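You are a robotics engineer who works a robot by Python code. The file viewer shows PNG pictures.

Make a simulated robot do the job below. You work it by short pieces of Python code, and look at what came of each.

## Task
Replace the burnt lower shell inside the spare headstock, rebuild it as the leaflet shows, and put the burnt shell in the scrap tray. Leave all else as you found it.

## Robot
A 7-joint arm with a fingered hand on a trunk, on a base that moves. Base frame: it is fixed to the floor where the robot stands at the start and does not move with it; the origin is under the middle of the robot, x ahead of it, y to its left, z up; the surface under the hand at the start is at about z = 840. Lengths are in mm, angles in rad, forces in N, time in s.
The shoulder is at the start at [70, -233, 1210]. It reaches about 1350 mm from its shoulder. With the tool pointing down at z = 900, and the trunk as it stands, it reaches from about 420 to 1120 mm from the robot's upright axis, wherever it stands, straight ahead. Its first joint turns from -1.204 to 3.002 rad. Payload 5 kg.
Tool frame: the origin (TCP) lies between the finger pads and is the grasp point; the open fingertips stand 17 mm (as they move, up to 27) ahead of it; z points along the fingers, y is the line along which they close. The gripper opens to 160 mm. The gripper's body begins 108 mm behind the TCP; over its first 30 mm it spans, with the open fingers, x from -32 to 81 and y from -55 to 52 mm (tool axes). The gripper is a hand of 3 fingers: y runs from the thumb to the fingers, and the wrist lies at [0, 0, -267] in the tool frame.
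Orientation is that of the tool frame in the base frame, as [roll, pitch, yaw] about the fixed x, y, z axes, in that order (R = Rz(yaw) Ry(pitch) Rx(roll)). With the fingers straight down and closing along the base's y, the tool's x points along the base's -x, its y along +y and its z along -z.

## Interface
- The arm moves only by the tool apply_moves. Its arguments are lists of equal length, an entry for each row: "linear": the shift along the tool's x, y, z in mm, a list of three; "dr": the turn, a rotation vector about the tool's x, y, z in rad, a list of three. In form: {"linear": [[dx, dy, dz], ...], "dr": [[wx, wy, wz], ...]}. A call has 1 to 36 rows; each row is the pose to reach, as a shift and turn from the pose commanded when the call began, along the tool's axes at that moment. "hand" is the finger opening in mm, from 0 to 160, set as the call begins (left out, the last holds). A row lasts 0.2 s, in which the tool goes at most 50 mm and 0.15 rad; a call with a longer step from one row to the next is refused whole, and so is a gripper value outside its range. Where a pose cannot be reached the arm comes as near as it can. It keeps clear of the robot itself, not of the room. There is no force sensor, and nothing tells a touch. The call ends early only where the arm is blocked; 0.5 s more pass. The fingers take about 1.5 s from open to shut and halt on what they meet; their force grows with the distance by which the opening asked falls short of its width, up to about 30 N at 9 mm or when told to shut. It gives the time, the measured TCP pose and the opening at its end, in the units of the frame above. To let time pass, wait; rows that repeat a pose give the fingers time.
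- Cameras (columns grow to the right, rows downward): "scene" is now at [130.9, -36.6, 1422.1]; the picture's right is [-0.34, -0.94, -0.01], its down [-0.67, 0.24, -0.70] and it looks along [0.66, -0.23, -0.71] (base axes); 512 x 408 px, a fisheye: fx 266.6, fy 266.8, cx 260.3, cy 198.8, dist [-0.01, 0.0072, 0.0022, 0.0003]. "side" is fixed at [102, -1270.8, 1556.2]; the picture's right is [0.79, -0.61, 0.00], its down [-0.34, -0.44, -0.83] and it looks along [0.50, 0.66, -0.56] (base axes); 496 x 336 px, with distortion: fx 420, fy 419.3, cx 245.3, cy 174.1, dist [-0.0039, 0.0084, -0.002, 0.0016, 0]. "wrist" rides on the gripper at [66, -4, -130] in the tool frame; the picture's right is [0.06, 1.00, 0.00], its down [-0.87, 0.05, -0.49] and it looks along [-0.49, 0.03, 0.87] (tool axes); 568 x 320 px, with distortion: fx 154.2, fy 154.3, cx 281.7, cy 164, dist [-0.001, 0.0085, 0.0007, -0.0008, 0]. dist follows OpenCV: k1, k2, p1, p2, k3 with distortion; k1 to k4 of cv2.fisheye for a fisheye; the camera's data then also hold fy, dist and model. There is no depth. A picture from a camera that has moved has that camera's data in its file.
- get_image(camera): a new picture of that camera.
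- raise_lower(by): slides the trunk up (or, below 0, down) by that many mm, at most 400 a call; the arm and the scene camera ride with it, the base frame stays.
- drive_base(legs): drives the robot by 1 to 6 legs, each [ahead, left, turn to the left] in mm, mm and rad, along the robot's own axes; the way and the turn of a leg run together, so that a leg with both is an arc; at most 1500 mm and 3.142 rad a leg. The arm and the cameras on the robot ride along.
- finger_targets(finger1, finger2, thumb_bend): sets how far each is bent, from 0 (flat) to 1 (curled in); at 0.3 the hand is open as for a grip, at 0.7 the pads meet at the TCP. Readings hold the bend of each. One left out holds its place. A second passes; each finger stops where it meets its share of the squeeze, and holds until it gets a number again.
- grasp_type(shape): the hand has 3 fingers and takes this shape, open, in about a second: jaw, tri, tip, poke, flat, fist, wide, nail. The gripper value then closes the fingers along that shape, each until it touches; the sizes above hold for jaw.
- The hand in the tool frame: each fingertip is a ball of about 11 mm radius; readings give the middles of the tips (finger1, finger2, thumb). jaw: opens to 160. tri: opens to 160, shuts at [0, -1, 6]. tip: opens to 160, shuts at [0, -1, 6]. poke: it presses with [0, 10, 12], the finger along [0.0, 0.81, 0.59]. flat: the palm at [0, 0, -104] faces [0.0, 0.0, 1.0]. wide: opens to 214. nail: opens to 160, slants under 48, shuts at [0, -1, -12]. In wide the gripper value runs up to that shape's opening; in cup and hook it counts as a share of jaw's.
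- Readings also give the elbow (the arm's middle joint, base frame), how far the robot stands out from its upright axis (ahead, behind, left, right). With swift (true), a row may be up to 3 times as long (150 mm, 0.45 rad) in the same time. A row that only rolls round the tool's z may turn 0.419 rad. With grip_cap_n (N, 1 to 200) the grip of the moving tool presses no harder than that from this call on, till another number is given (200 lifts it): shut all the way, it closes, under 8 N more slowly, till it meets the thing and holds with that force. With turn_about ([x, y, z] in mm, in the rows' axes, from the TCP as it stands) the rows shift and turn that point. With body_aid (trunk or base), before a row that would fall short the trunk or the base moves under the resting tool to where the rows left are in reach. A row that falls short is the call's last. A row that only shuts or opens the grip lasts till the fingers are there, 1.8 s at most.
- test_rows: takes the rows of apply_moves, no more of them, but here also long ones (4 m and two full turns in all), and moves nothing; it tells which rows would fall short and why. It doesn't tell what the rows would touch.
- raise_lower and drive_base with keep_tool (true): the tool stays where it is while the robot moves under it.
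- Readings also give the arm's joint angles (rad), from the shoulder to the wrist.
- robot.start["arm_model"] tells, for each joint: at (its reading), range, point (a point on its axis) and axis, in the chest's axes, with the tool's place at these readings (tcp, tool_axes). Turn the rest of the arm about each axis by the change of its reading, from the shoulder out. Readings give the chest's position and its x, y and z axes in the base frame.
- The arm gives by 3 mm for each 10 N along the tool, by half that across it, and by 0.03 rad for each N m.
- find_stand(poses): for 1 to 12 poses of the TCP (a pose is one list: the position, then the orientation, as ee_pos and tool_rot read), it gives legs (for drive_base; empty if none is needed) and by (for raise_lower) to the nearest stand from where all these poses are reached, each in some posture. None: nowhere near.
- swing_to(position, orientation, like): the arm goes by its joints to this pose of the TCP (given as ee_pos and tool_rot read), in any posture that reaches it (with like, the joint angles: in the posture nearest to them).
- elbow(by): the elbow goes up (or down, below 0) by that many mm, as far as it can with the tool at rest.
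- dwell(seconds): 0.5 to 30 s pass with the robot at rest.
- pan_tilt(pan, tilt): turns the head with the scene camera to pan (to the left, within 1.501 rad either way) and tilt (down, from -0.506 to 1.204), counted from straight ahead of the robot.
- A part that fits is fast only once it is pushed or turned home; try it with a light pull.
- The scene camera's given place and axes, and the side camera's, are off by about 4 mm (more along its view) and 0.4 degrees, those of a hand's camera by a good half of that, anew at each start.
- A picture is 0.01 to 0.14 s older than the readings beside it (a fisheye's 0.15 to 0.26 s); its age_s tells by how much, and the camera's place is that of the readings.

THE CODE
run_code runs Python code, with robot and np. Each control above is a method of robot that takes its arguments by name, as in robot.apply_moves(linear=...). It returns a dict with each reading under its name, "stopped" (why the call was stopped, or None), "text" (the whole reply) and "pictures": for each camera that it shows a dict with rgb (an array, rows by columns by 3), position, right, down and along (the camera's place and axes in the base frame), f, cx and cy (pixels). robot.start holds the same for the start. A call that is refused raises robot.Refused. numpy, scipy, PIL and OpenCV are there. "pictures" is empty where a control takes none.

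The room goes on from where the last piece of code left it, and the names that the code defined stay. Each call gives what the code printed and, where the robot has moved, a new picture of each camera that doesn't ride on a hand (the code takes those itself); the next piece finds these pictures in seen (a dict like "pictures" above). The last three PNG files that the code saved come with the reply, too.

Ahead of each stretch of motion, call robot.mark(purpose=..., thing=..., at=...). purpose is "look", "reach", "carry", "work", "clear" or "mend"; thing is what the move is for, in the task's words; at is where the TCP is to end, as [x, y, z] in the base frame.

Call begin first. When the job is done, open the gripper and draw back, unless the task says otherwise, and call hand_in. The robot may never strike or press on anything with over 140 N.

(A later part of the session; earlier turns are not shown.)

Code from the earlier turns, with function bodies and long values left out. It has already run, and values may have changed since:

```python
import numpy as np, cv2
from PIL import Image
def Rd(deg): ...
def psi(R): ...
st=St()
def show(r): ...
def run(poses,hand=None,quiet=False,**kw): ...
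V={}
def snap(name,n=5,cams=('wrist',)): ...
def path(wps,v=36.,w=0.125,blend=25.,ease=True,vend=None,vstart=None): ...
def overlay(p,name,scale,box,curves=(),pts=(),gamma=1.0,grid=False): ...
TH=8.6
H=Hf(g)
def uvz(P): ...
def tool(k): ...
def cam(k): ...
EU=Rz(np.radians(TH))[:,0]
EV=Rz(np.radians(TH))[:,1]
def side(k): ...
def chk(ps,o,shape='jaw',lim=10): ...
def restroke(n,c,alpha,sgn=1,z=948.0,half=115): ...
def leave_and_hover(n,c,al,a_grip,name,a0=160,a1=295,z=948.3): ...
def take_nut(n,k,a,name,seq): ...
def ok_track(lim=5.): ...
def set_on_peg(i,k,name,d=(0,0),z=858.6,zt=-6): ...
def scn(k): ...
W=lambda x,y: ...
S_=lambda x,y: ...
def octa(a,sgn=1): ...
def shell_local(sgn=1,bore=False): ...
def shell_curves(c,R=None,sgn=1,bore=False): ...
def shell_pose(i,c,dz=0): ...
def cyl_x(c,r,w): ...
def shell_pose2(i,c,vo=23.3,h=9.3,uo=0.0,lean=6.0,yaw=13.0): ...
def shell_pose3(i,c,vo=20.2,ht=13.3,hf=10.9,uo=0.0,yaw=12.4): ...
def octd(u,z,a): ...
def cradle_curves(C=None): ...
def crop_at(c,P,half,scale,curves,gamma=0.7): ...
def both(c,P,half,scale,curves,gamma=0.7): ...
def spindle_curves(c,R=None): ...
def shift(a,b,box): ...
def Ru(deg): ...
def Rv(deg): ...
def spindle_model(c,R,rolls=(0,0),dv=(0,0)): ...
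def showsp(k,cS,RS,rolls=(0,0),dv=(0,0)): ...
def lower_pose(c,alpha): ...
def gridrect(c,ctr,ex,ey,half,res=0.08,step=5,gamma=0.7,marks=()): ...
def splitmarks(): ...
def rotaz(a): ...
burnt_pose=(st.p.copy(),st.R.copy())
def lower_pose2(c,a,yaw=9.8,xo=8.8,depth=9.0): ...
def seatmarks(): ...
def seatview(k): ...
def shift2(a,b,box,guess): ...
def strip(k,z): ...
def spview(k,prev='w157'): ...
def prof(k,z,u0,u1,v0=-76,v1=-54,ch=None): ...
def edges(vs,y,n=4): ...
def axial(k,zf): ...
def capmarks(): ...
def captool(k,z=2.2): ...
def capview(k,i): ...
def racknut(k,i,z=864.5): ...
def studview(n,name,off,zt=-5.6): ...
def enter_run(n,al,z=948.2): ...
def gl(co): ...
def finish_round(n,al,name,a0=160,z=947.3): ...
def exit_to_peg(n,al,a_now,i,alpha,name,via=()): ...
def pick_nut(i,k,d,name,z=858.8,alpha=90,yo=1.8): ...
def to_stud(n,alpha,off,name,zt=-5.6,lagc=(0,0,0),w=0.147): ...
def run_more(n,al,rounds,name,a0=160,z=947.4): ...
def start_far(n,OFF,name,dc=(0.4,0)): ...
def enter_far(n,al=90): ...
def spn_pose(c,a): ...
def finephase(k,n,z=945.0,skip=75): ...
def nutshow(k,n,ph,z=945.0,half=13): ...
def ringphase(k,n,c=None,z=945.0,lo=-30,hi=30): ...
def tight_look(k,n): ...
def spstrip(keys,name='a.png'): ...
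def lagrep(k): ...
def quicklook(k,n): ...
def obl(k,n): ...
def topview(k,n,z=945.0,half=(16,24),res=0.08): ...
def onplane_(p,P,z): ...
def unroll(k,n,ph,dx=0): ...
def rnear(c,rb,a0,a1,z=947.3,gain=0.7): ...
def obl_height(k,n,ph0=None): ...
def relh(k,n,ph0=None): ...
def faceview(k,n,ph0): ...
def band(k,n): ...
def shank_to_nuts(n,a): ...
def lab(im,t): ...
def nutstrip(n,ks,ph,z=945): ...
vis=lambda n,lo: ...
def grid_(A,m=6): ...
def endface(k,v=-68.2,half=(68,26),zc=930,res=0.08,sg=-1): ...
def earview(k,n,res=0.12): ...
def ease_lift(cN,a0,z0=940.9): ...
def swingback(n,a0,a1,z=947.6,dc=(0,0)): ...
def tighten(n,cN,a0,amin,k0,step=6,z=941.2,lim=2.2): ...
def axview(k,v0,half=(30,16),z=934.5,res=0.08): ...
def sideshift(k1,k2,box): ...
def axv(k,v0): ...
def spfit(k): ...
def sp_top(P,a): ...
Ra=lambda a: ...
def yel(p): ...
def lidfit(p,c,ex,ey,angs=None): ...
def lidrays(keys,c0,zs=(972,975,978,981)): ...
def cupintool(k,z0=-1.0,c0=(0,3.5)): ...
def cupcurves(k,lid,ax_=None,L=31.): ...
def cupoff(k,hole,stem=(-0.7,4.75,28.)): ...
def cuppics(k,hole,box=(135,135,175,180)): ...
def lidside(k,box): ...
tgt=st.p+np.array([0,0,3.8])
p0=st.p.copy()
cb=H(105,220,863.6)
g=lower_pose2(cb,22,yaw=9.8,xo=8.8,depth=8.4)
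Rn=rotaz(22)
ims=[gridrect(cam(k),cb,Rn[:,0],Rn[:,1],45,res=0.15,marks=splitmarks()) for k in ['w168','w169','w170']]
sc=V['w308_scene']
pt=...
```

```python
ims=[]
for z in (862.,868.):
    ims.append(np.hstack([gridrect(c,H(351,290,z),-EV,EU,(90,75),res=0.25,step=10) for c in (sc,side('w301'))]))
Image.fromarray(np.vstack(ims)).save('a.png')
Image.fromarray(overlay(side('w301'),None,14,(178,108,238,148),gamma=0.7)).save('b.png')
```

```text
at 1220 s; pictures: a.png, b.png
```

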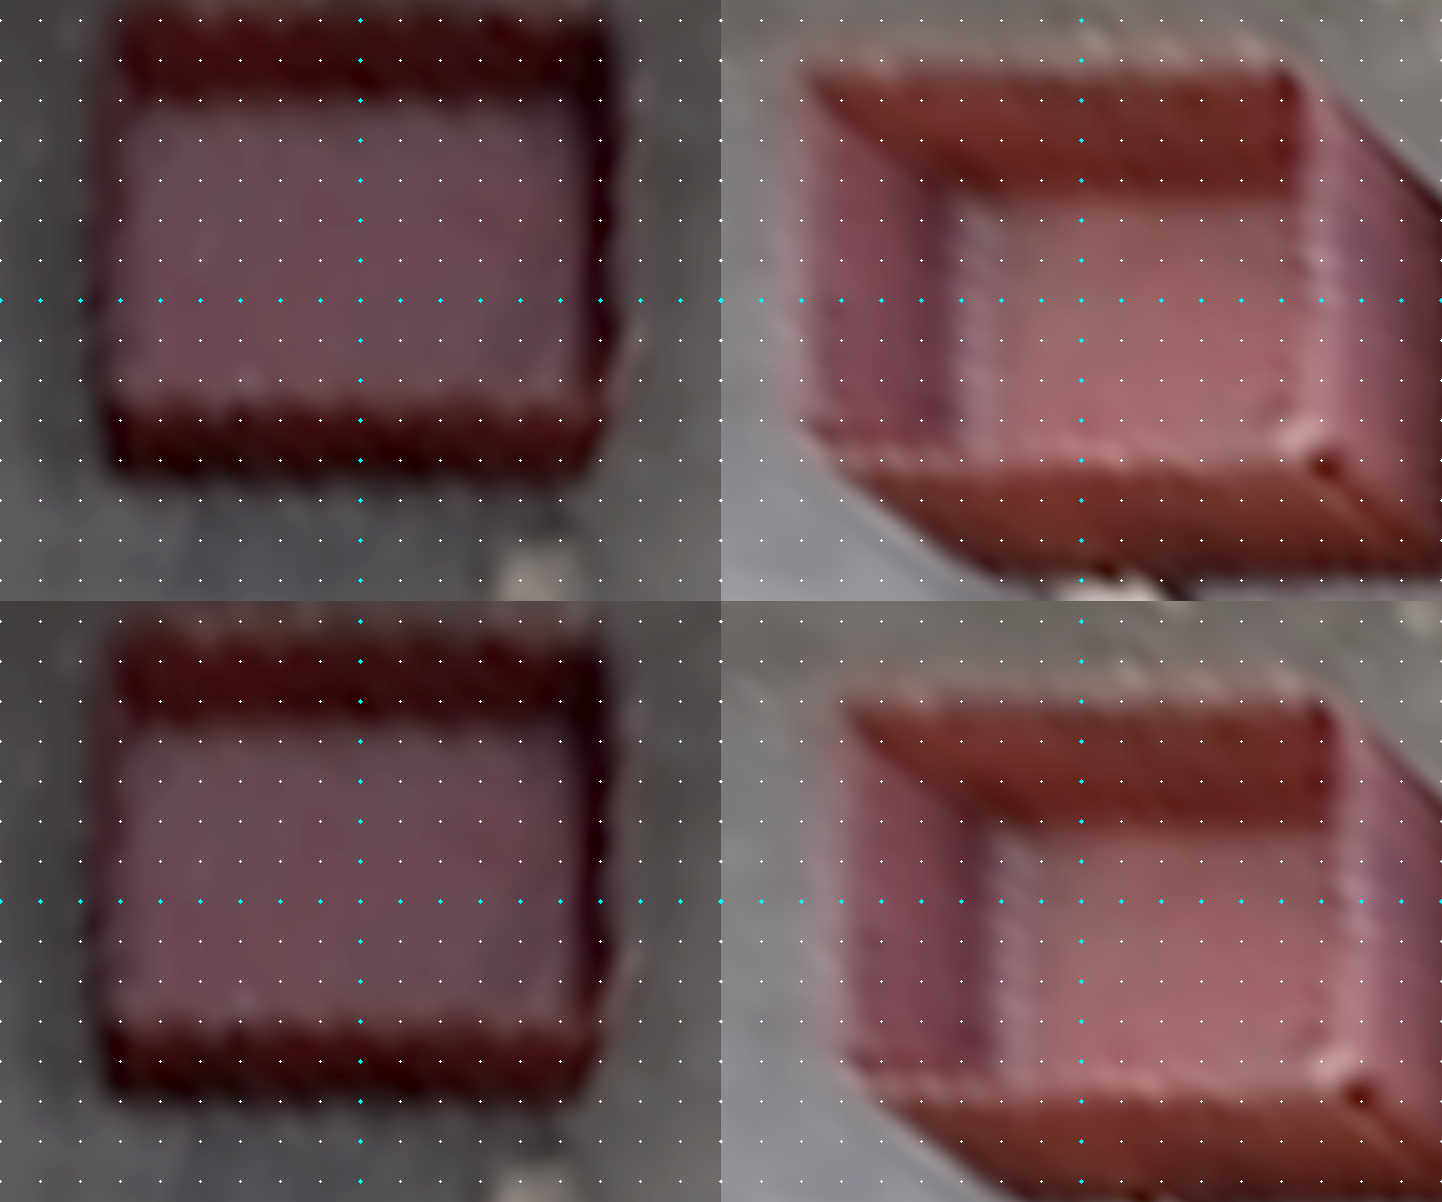

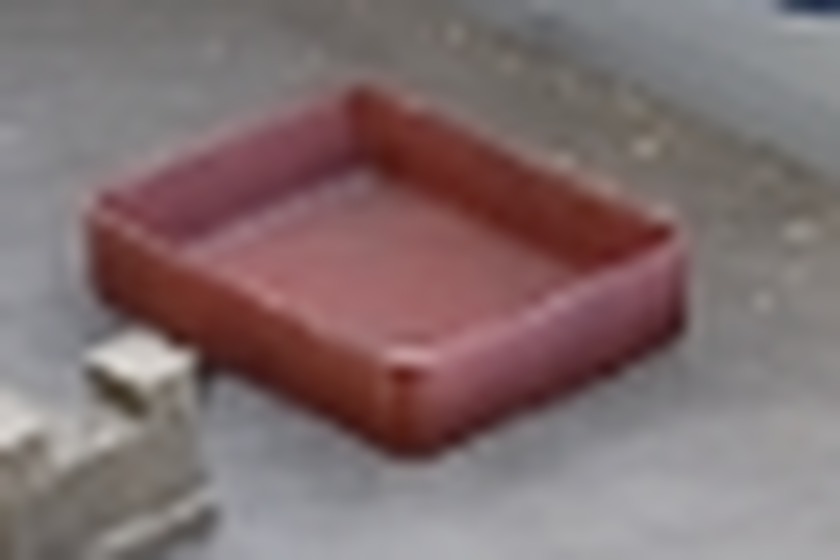

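```python
robot.mark(purpose='clear',thing='oil cup in the front cap',at=H(-3.9,-84.1,1005).tolist())
p0=st.p.copy()
r=run([(p0,st.R)],hand=42)
print(r['opening'])
gb=lower_pose2(cb,22,yaw=9.8,xo=8.8,depth=8.4)
Rc=st.R.copy()
ps=path([(H(-3.9,-84.1,1010),Rc),(H(98,180,1004),Rd(TH+22)),(gb[0]+[0,0,80],gb[1]),(gb[0]+[0,0,34],gb[1])],v=42,w=0.145,blend=28,vstart=[0.2,0.4,0.7],vend=[0.6,0.35,0.15])
chk(ps,60,lim=30)
for p,R in ps: print(uvz(p).round(1),round(psi(R)-TH,1))
robot.mark(purpose='reach',thing='burnt shell',at=gb[0].tolist())
if r['opening']>30:
    r=run(ps,hand=60)
    k='w309'; snap(k,6,('wrist','side'))
    Image.fromarray(np.hstack([gridrect(cam(k),cb,Rn[:,0],Rn[:,1],45,res=0.15,marks=splitmarks()),gridrect(cam(k),H(351,290,866),-EV,EU,(90,75),res=0.25,step=10)])[:600]).save('a.png')
    Image.fromarray(overlay(cam(k),None,2,(0,0,568,320),gamma=0.8)).save('b.png')
    print(lidside(k,(185,172,201,188)),lidside(k,(146,143,160,162)))
```

```text
t 1221.4 stop None pos [ 499.4 -540.1  969.3] psi -81.57 err [-1.3  -1.15  0.  ] rot mrad [-2.1  0.3 -0.8] open 42.8 tips [[14.8, 32.0, 6.5], [-15.2, 32.3, 6.6], [-0.8, -32.8, 4.5]] q [ 1.55  1.22 -1.93  1.97 -1.23 -0.15  2.15]
42.8
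closest ((15.6, 'cap2', [15.0, 40.0, 13.0]), 0)
[ -3.9 -84.1 977.6] -90.0
[ -3.9 -84.  994.3] -90.0
[  -0.4  -75.  1008.5] -86.6
[   6.6  -56.8 1009.4] -78.4
[  14.1  -37.4 1008.9] -70.2
[  21.6  -17.9 1008.5] -61.9
[  29.1    1.5 1008.1] -53.7
[  36.6   20.9 1007.6] -45.5
[  44.1   40.3 1007.2] -37.2
[  51.6   59.7 1006.7] -29.0
[  59.1   79.1 1006.3] -20.8
[  66.6   98.6 1005.9] -12.5
[  74.1  118.  1005.4] -4.3
[  81.6  137.4 1005. ] 3.9
[  89.   156.8 1004.5] 12.2
[  95.7  174.3 1000. ] 20.4
[104.9 199.6 975.2] 26.4
[112.1 220.3 940.1] 31.7
[113.2 223.3 915.4] 31.8
[113.2 223.3 900.8] 31.8
[113.2 223.3 894.6] 31.8
t 1226.0 stop None pos [ 570.6 -216.8  894.5] psi 40.25 err [-0.55  0.85 -0.1 ] rot mrad [ 1.6  5.3 -0.4] open 59.5 tips [[15.1, 39.8, 6.9], [-14.6, 39.8, 7.1], [0.3, -42.0, 5.3]] q [ 1.49  0.61 -2.    1.85 -1.13 -0.2   0.51]
(np.float64(194.26), np.float64(182.27)) (np.float64(152.64), np.float64(156.08))
at 1226 s; pictures: scene, side, a.png, b.png
```

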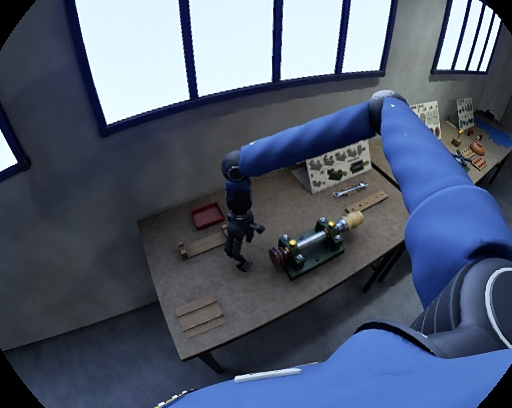

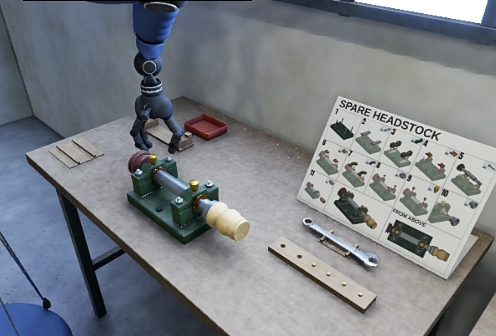

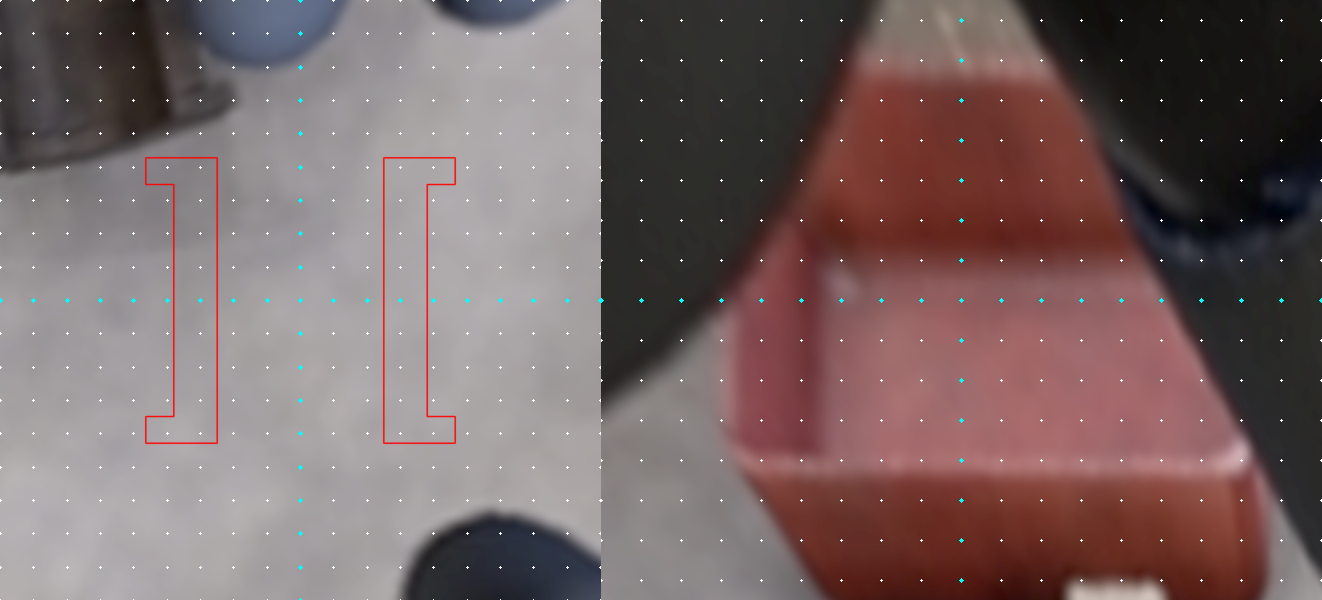

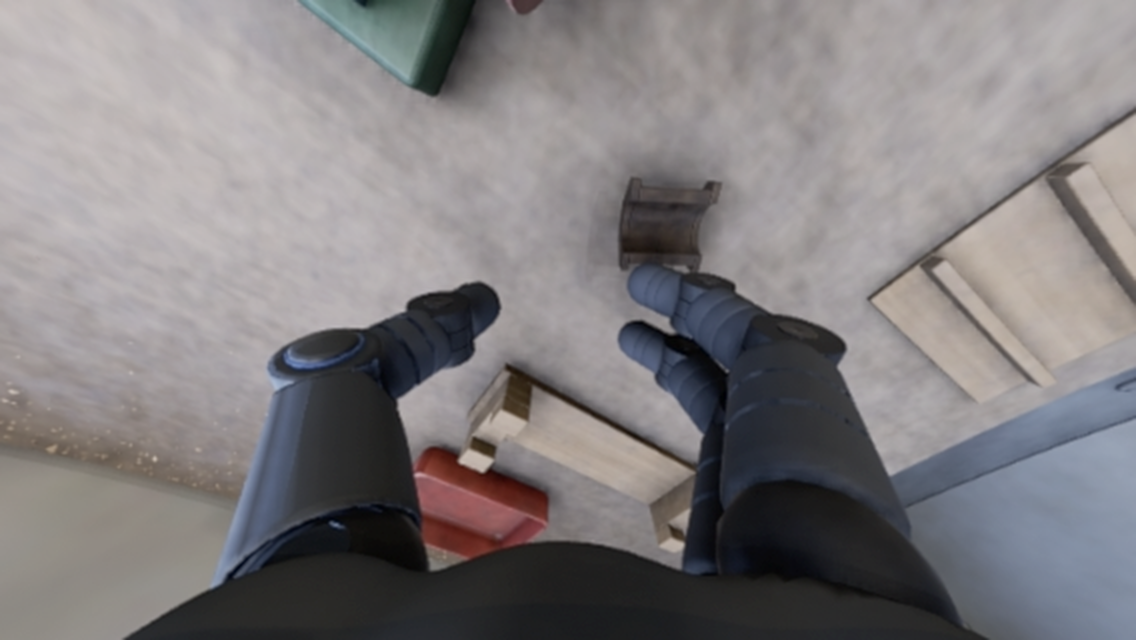

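```python
snap('w309',8,('scene',))
ks=[k for k in V if k.endswith('_scene')]
print(ks)
sel=[k for k in ks if int(re.sub(r'\D','',k) or 0)>=168] if 're' in globals() else None
import re
sel=[k for k in ks if int(re.sub(r'\D','',k) or 0)>=168]
print(sel)
ims=[]
for k in sel[:4]+sel[-4:]:
    im=overlay(V[k],None,6,(215,225,285,290),gamma=0.6,pts=[cb[None]])
    cv2.putText(im,k,(5,20),cv2.FONT_HERSHEY_SIMPLEX,0.7,(255,255,0),2); ims.append(im)
while len(ims)<8: ims.append(ims[-1]*0)
Image.fromarray(np.vstack([np.hstack(ims[:4]),np.hstack(ims[4:8])])).save('a.png')
c1=cb+Rn[:,0]*-32+Rn[:,1]*45
Image.fromarray(gridrect(cam('w309'),c1,Rn[:,0],Rn[:,1],45,res=0.1,marks=splitmarks())).save('b.png'); print(uvz(c1))
```

```text
['w3_scene', 'w26_scene', 'w29_scene', 'w30_scene', 'w34_scene', 'w38_scene', 'w73b_scene', 'w136_scene', 'w141_scene', 'w148_scene', 'w155_scene', 'w161_scene', 'w168_scene', 'w170_scene', 'w293_scene', 'w308_scene', 'w309_scene']
['w168_scene', 'w170_scene', 'w293_scene', 'w308_scene', 'w309_scene']
[ 58.47 249.74 863.6 ]
at 1226 s; pictures: a.png, b.png
```

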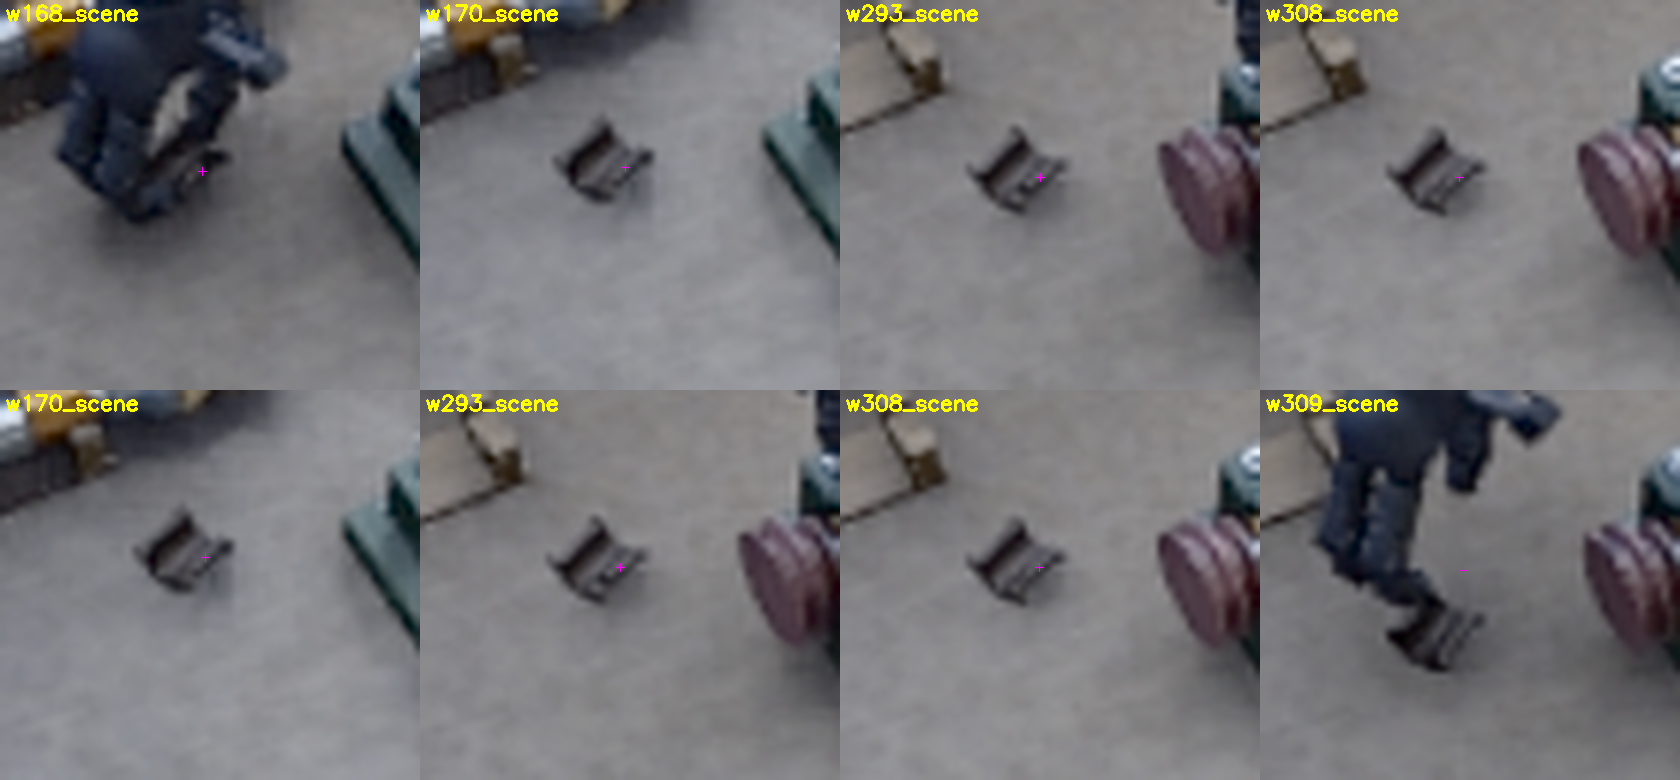

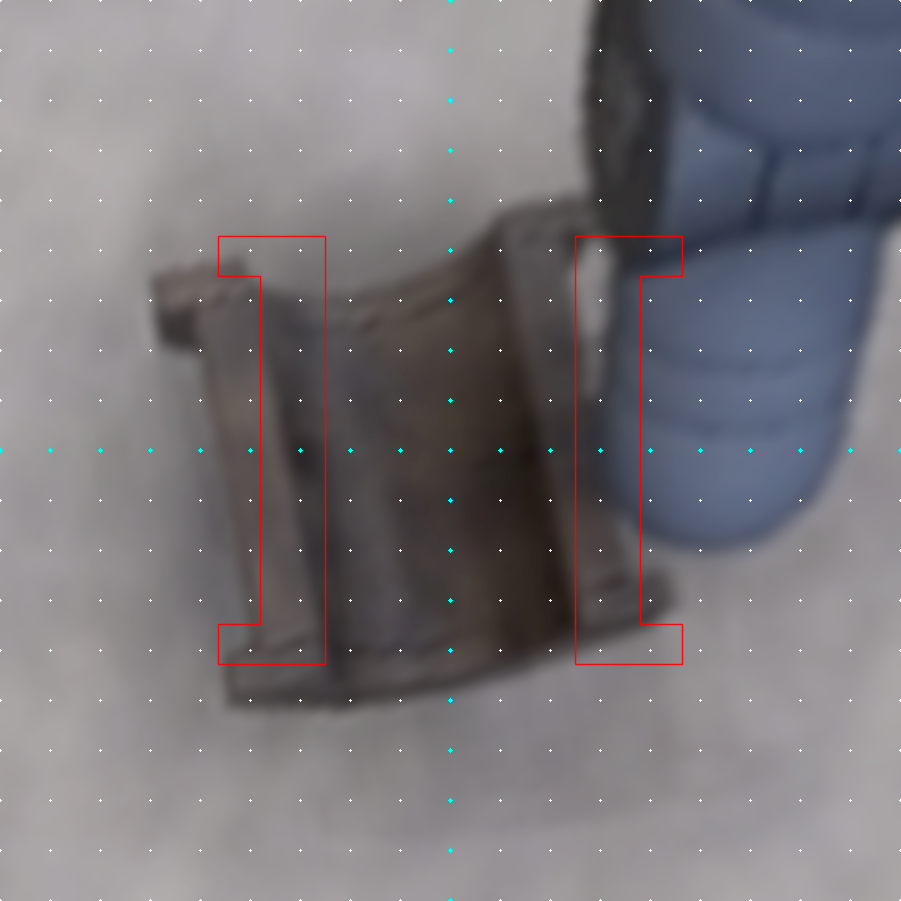

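```python
print(st.r['text'])
print({k:v for k,v in st.log[-2][2].items() if k in('chest position','trunk travel left (down, up)','robot x, y, heading')})
a=V['w308_side']['rgb'].astype(float); b=V['w309_side']['rgb'].astype(float)
Image.fromarray(np.vstack([np.hstack([overlay(side('w308'),None,3,(100,120,400,320)),overlay(side('w309'),None,3,(100,120,400,320))]),np.hstack([overlay(V['w308_scene'],None,3,(130,160,430,360),gamma=0.7),overlay(V['w309_scene'],None,3,(130,160,430,360),gamma=0.7)])])).save('a.png')
c2=c1+Rn[:,0]*-3.9+Rn[:,1]*0.3; a2=22+11.5
R2=rotaz(a2)
Image.fromarray(gridrect(cam('w309'),c2,R2[:,0],R2[:,1],40,res=0.08,marks=splitmarks())).save('b.png'); print(uvz(c2))
```

```text
t: 1226.0
ee_pos: [570.6, -216.8, 894.5]
tool_rot: [3.137, -0.003, -2.439]
opening: 59.5
shape: jaw
bend: [0.55, 0.55, 0.55]
fingertips: [[15.1, 39.8, 6.9], [-14.6, 39.8, 7.1], [0.3, -42.0, 5.3]]
joint angles: [1.487, 0.609, -2.0, 1.848, -1.129, -0.195, 0.508]
elbow: [448.0, -578.8, 1444.3]
joints allow a turn about the tool's z of: [2.618, -3.665]
trunk travel left (down, up): [-889.0, 51.0]
robot x, y, heading: [-101.2, -51.5, -0.007]
stands out: [761.0, 280.0, 280.0, 625.0]
chest position: [-93.7, -55.3, 1500.8]
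chest axes: [[1.0, 0.0004, -0.0048], [-0.0004, 1.0, 0.0037], [0.0048, -0.0037, 1.0]]
head pan, tilt: [-0.342, 0.785]
{'trunk travel left (down, up)': [-889.0, 51.0], 'robot x, y, heading': [-101.2, -51.5, -0.007], 'chest position': [-94.5, -58.3, 1497.9]}
[ 54.74 248.55 863.6 ]
at 1226 s; pictures: a.png, b.png
```

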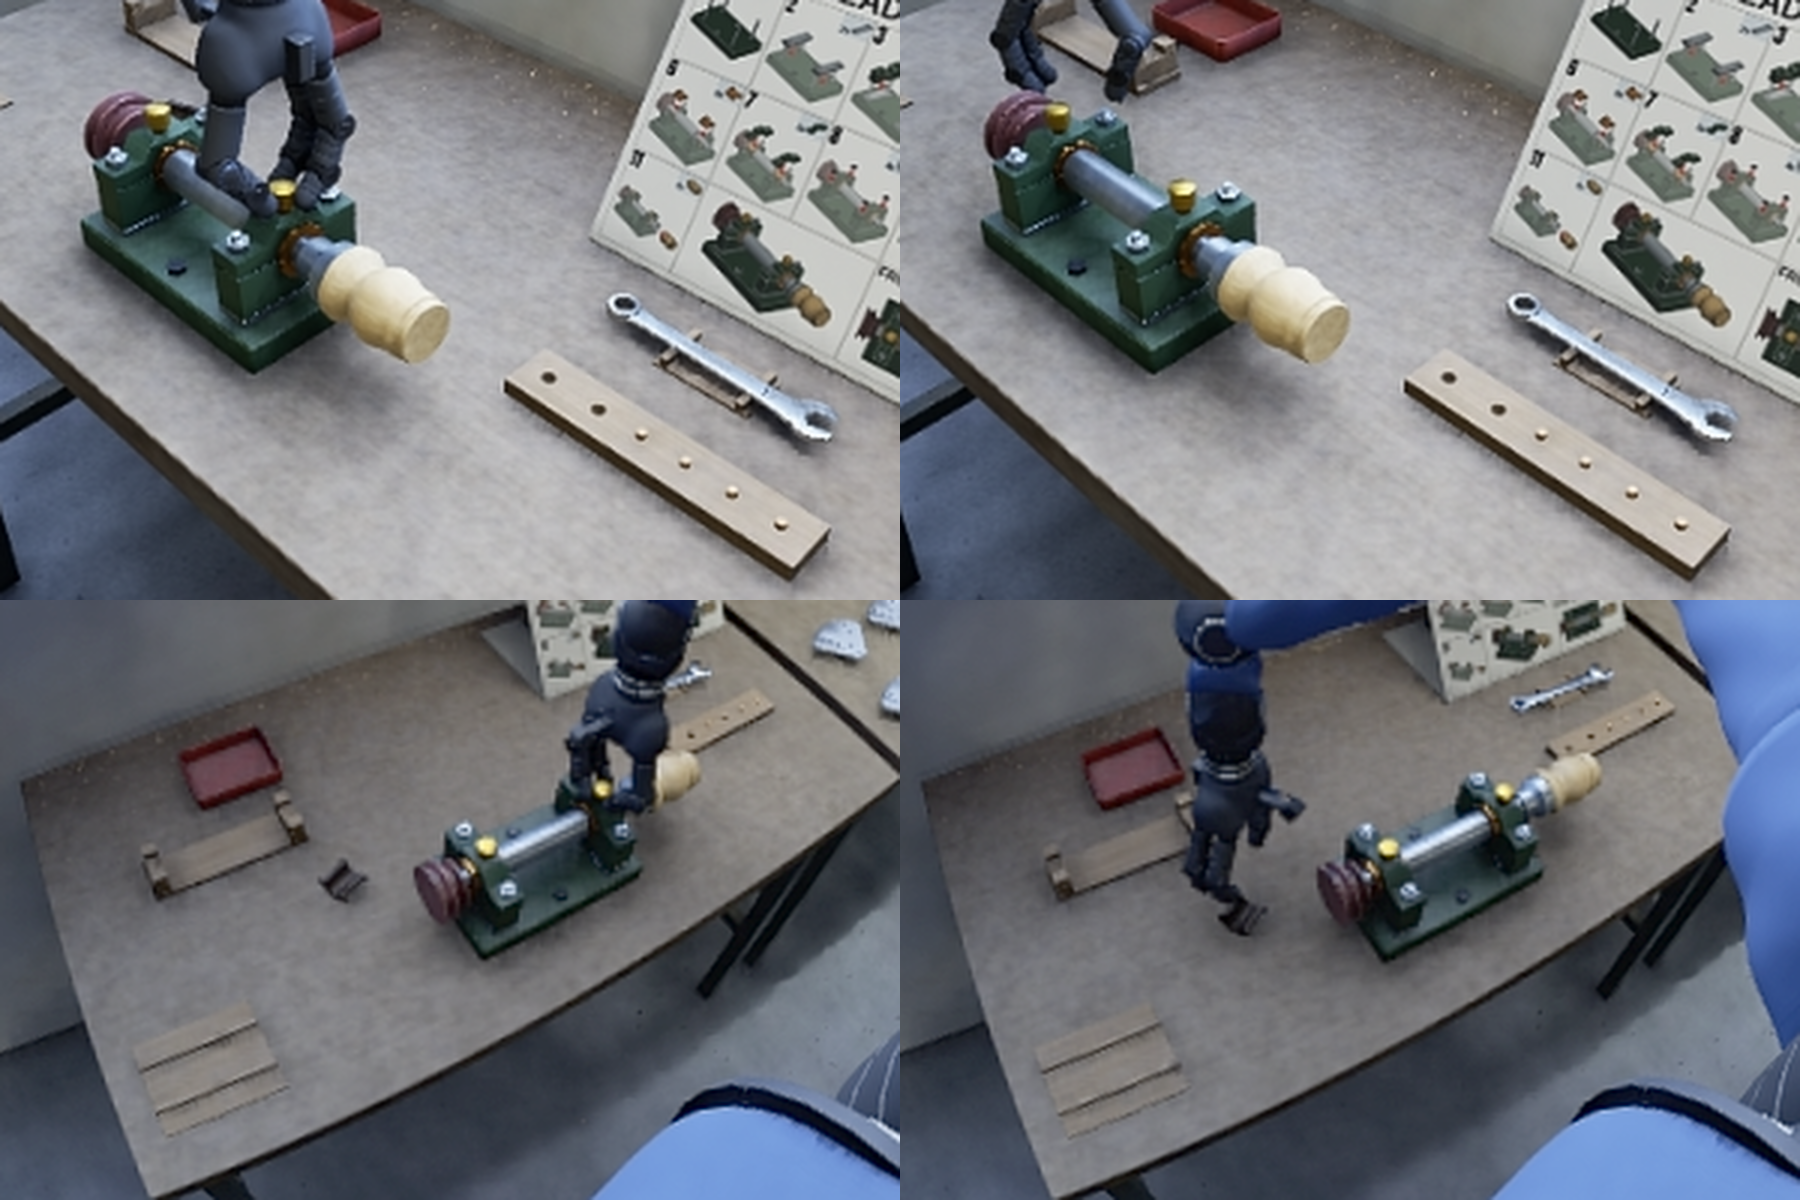

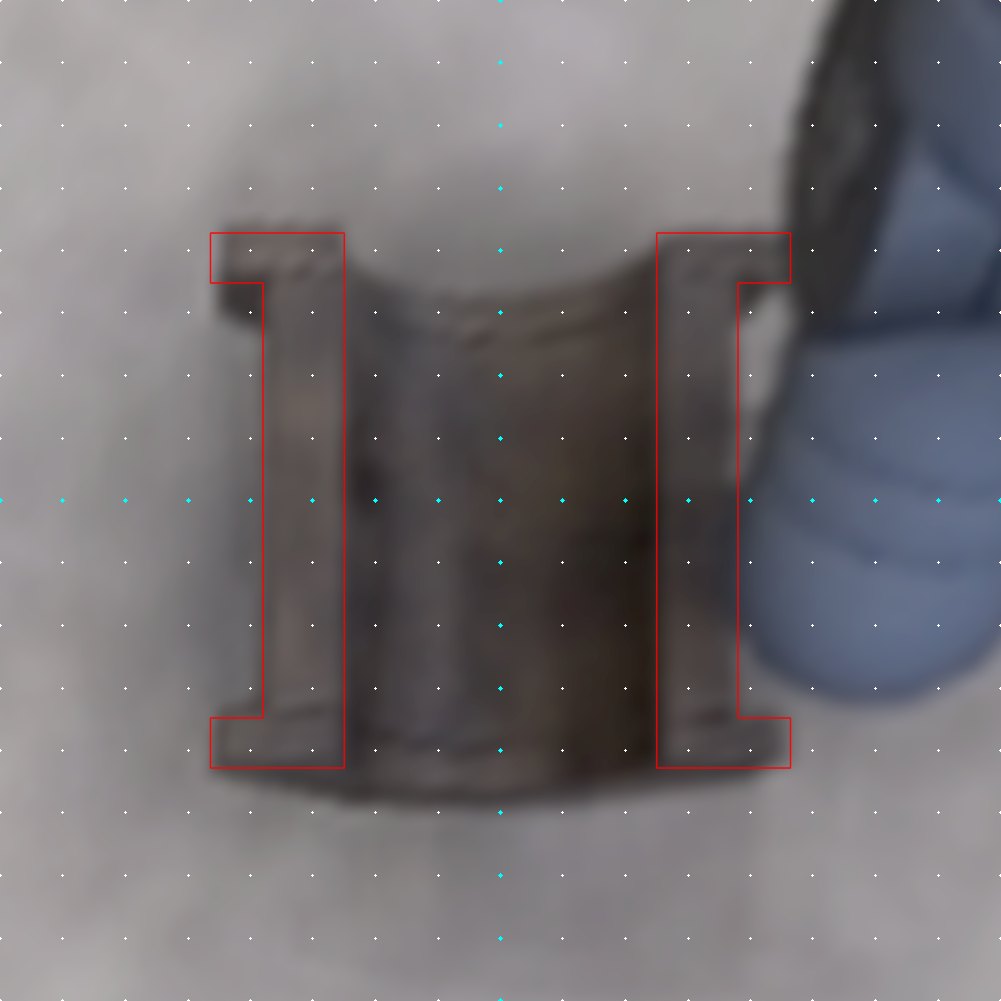

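```python
c2=c2+R2[:,1]*0.2
gb=lower_pose2(c2,a2,yaw=9.8,xo=8.8,depth=8.4)
robot.mark(purpose='reach',thing='burnt shell (at its new place)',at=gb[0].tolist())
ps=path([(gb[0]+[0,0,34],gb[1]),(gb[0]+[0,0,21],gb[1])],v=24,w=0.1,blend=12,vstart=[0.4,0.8],vend=[0.6,0.25])
chk(ps+[gb],60,lim=30)
for p,R in ps: print(uvz(p).round(1),round(psi(R)-TH,1))
r=run(ps)
k='w310'; snap(k,6,('wrist',))
Image.fromarray(gridrect(cam(k),c2,R2[:,0],R2[:,1],45,res=0.1,marks=splitmarks())).save('a.png')
pt,Rt=tool(k); print((R2.T@(pt-c2)).round(2),(R2.T@(st.p-c2)).round(2))
```

```text
closest ((1.2, 'table', [15.0, 40.0, 17.0]), 5)
[105.2 228.  894.6] 33.6
[ 89.3 237.4 894.6] 37.2
[ 69.4 249.2 894.6] 41.6
[ 62.  253.6 887.4] 43.3
[ 62.  253.6 881.6] 43.3
t 1228.2 stop None pos [ 515.2 -197.3  882. ] psi 51.66 err [-0.85 -2.05  0.4 ] rot mrad [ 3.3 -0.6 -2.1] open 59.5 tips [[15.1, 39.8, 6.9], [-14.6, 39.8, 7.1], [0.3, -42.0, 5.3]] q [ 1.48  0.59 -2.04  1.96 -1.11 -0.26  0.41]
[ 7.42 -0.83 18.23] [ 8.8  0.  18. ]
at 1228 s; pictures: scene, side, a.png
```

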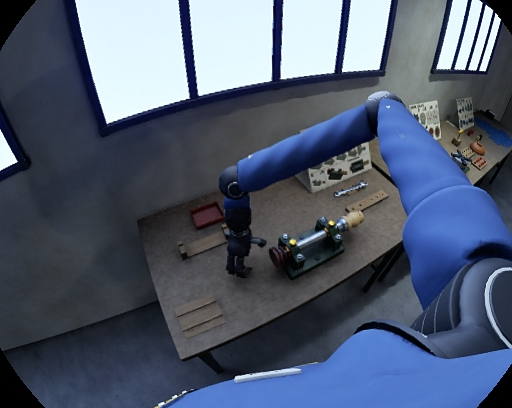

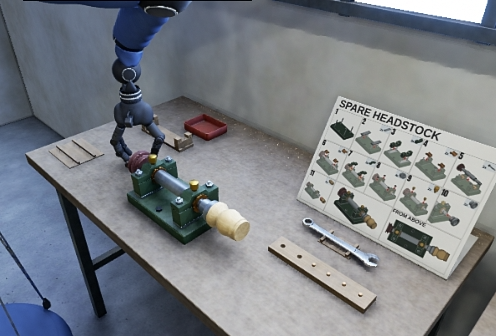

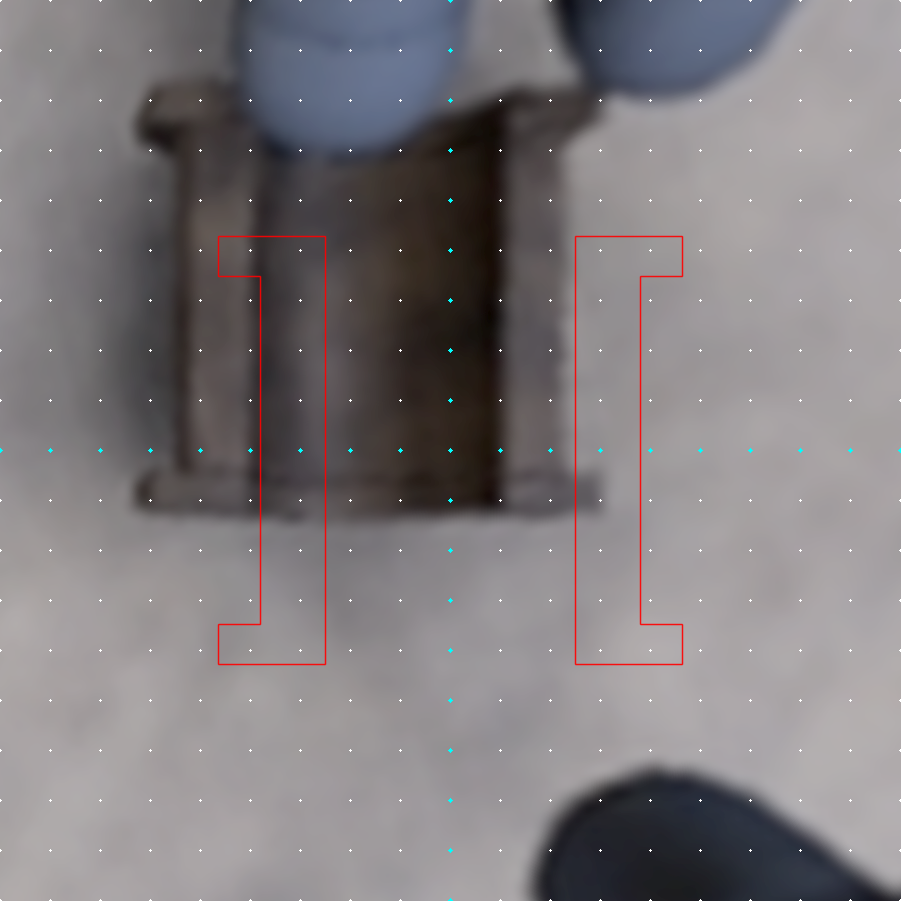

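```python
r=robot.dwell(seconds=1.0); st.r=r
k='w311'; snap(k,6,('wrist',))
c3=c2+R2[:,0]*-8.0+R2[:,1]*15.0
Image.fromarray(np.hstack([gridrect(cam(k_),c3,R2[:,0],R2[:,1],45,res=0.1,marks=splitmarks()) for k_ in ('w310','w311')])).save('a.png')
print(uvz(c3)); show(r)
```

```text
[ 39.68 256.81 863.6 ]
t 1229.2 stop None pos [ 515.2 -197.3  882. ] psi 51.66 err [-0.85 -2.05  0.4 ] rot mrad [ 3.3 -0.6 -2.1] open 59.5 tips [[15.1, 39.8, 6.9], [-14.6, 39.8, 7.1], [0.3, -42.0, 5.3]] q [ 1.48  0.59 -2.04  1.96 -1.11 -0.27  0.41]
at 1229 s; pictures: scene, side, a.png
```

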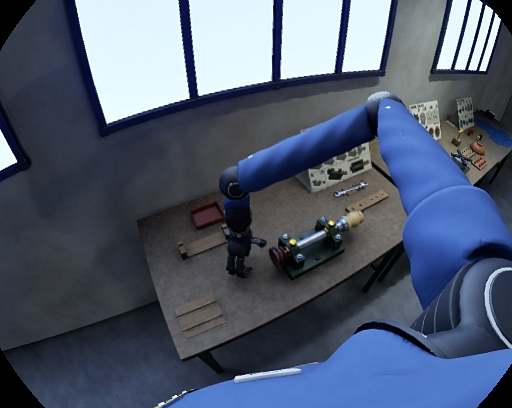

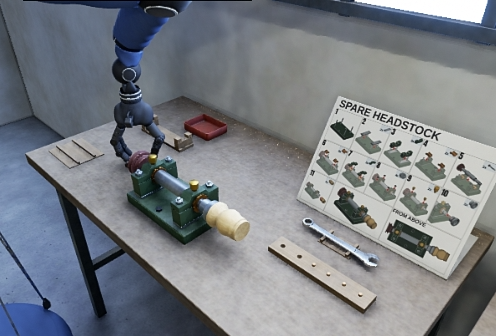

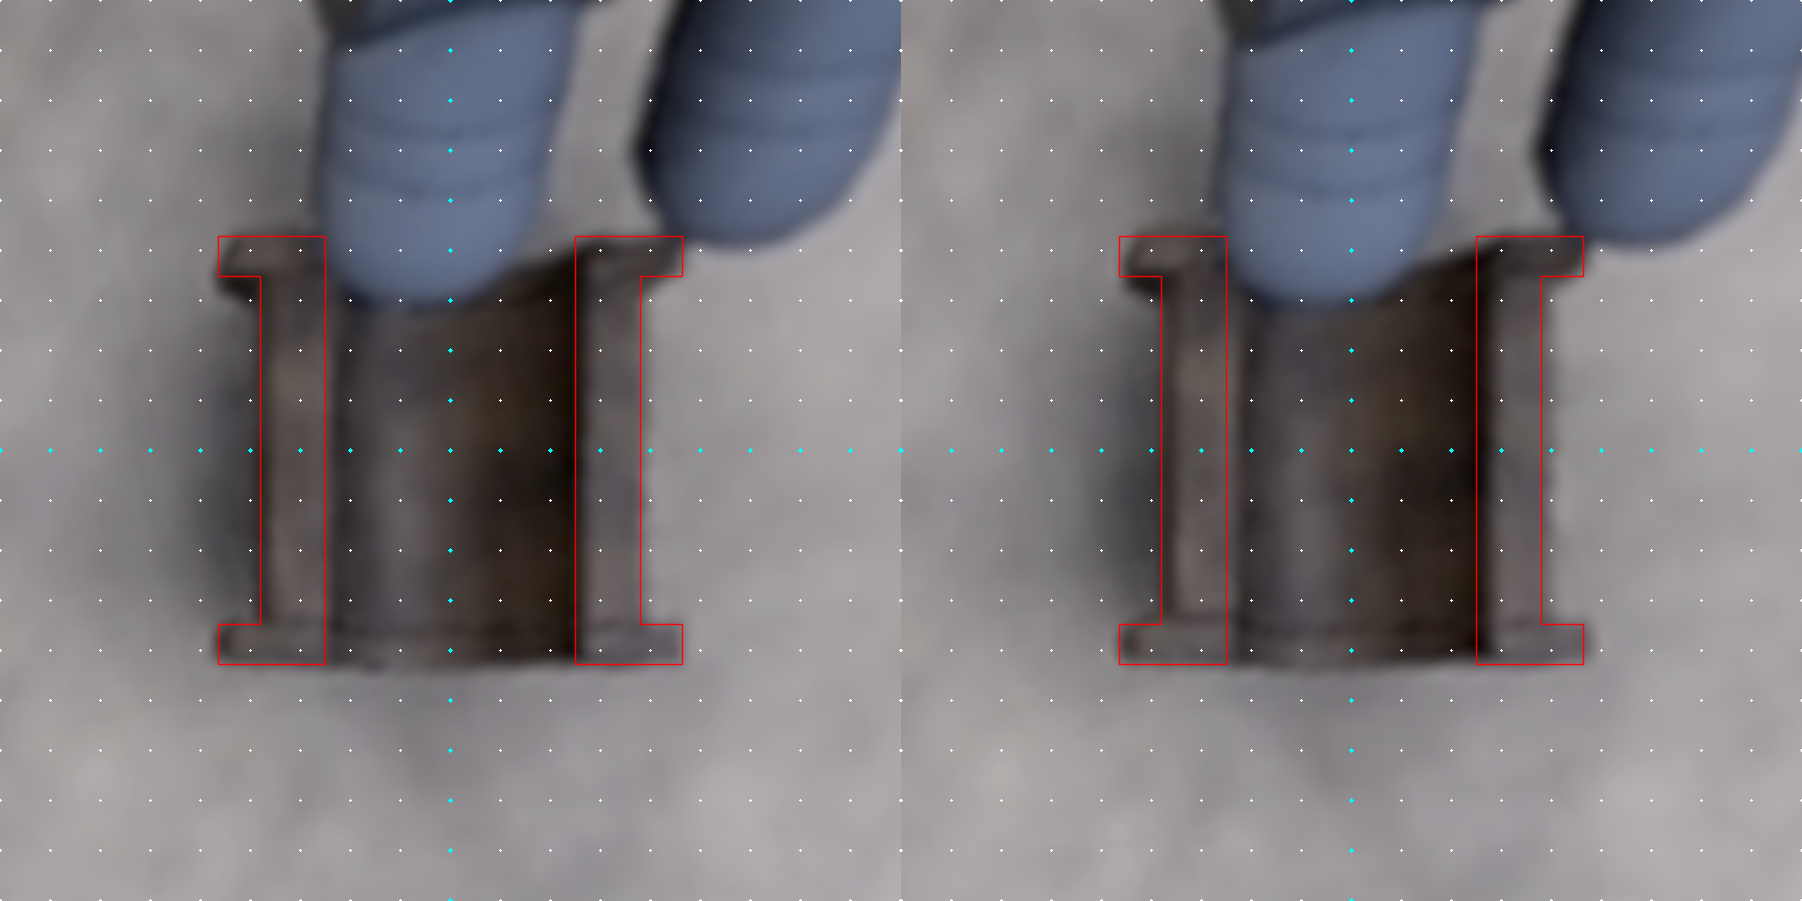

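```python
c3=c3+R2[:,0]*0.5
gb=lower_pose2(c3,a2,yaw=9.8,xo=9.3,depth=8.2)
robot.mark(purpose='reach',thing='burnt shell (at its new place)',at=gb[0].tolist())
ps=path([(gb[0]+[0,0,21.5],gb[1]),(gb[0],gb[1])],v=11,w=0.1,blend=6,vstart=[0.5],vend=[0.6,0.25])
chk(ps,60,lim=30)
for p,R in ps: print((R2.T@(p-c3)).round(1))
r=run(ps)
k='w312'; snap(k,6,('wrist',))
Image.fromarray(gridrect(cam(k),c3,R2[:,0],R2[:,1],50,res=0.1,marks=splitmarks())).save('a.png')
pt,Rt=tool(k); print((R2.T@(pt-c3)).round(2),(R2.T@(st.p-c3)).round(2))
for t in V[k]['tips']: print((R2.T@(pt+Rt@t-c3)).round(1))
```

```text
closest ((1.4, 'table', [15.0, 40.0, 17.0]), 4)
[ 14.  -10.2  18.2]
[ 9.8 -1.  16.7]
[ 9.3 -0.   6.3]
[ 9.3 -0.  -0.1]
[ 9.3 -0.  -2.8]
t 1230.5 stop None pos [ 500.9 -190.5  860.9] psi 51.66 err [ 0.08 -1.72  0.1 ] rot mrad [ 1.8  0.6 -2.1] open 59.5 tips [[14.7, 39.7, 6.0], [-14.6, 39.8, 7.1], [0.3, -42.0, 5.3]] q [ 1.44  0.58 -2.04  1.95 -1.09 -0.3   0.42]
[ 8.82 -0.9  -2.64] [ 9.3 -0.  -2.8]
[-12.4  35.8  -8.6]
[16.5 40.8 -9.7]
[ 15.6 -42.3  -8. ]
at 1231 s; pictures: scene, side, a.png
```

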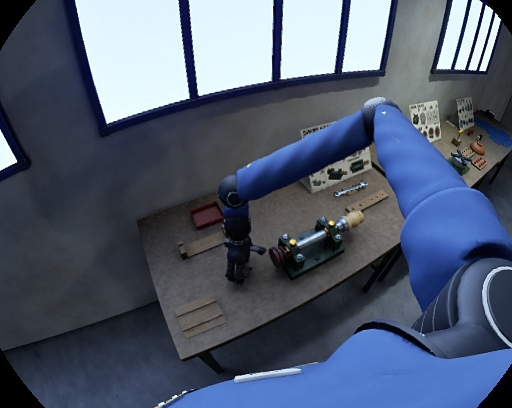

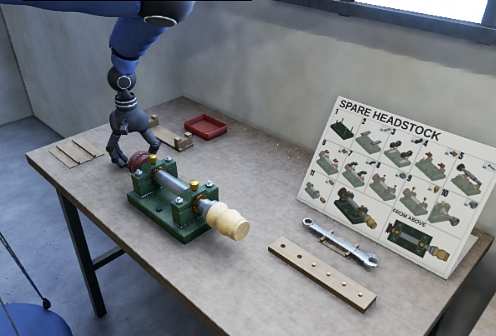

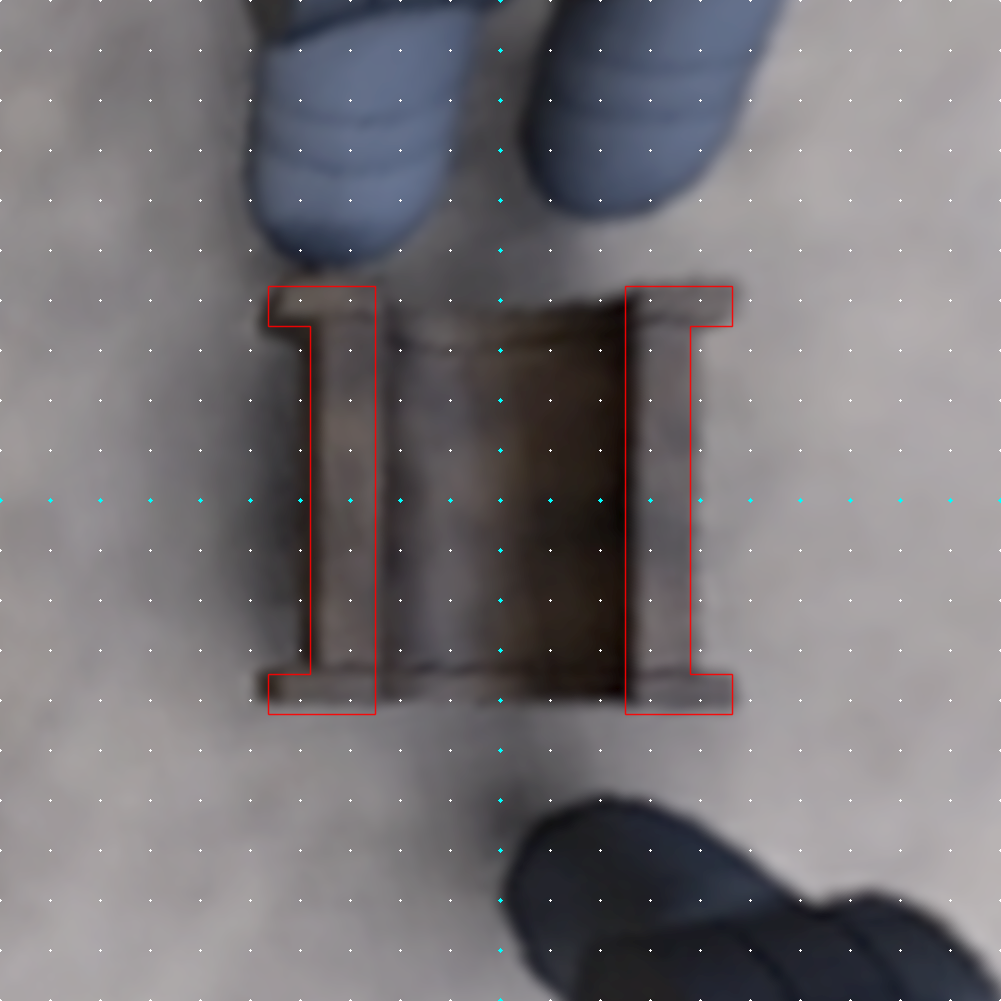

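```python
r=run([(st.p,st.R),(st.p,st.R)],hand=24,grip_cap_n=12)
k='w313'; snap(k,6,('wrist',))
Image.fromarray(gridrect(cam(k),c3,R2[:,0],R2[:,1],50,res=0.1,marks=splitmarks())).save('a.png')
pt,Rt=tool(k); print((R2.T@(pt-c3)).round(2),(R2.T@(st.p-c3)).round(2))
for t in V[k]['tips']: print((R2.T@(pt+Rt@t-c3)).round(1))
```

```text
t 1231.7 stop None pos [ 500.7 -190.5  860.8] psi 51.66 err [-0.12 -1.72 -0.  ] rot mrad [ 3.3 -0.6 -2.1] open 39.0 tips [[14.6, 32.1, 6.2], [-15.8, 29.2, 5.3], [-0.5, -31.1, 4.2]] q [ 1.44  0.58 -2.04  1.96 -1.09 -0.3   0.42]
[ 8.7  -0.78 -2.67] [ 9.3 -0.  -2.8]
[-11.1  28.4  -8.9]
[19.4 30.7 -7.9]
[ 14.4 -31.3  -6.9]
at 1232 s; pictures: scene, side, a.png
```

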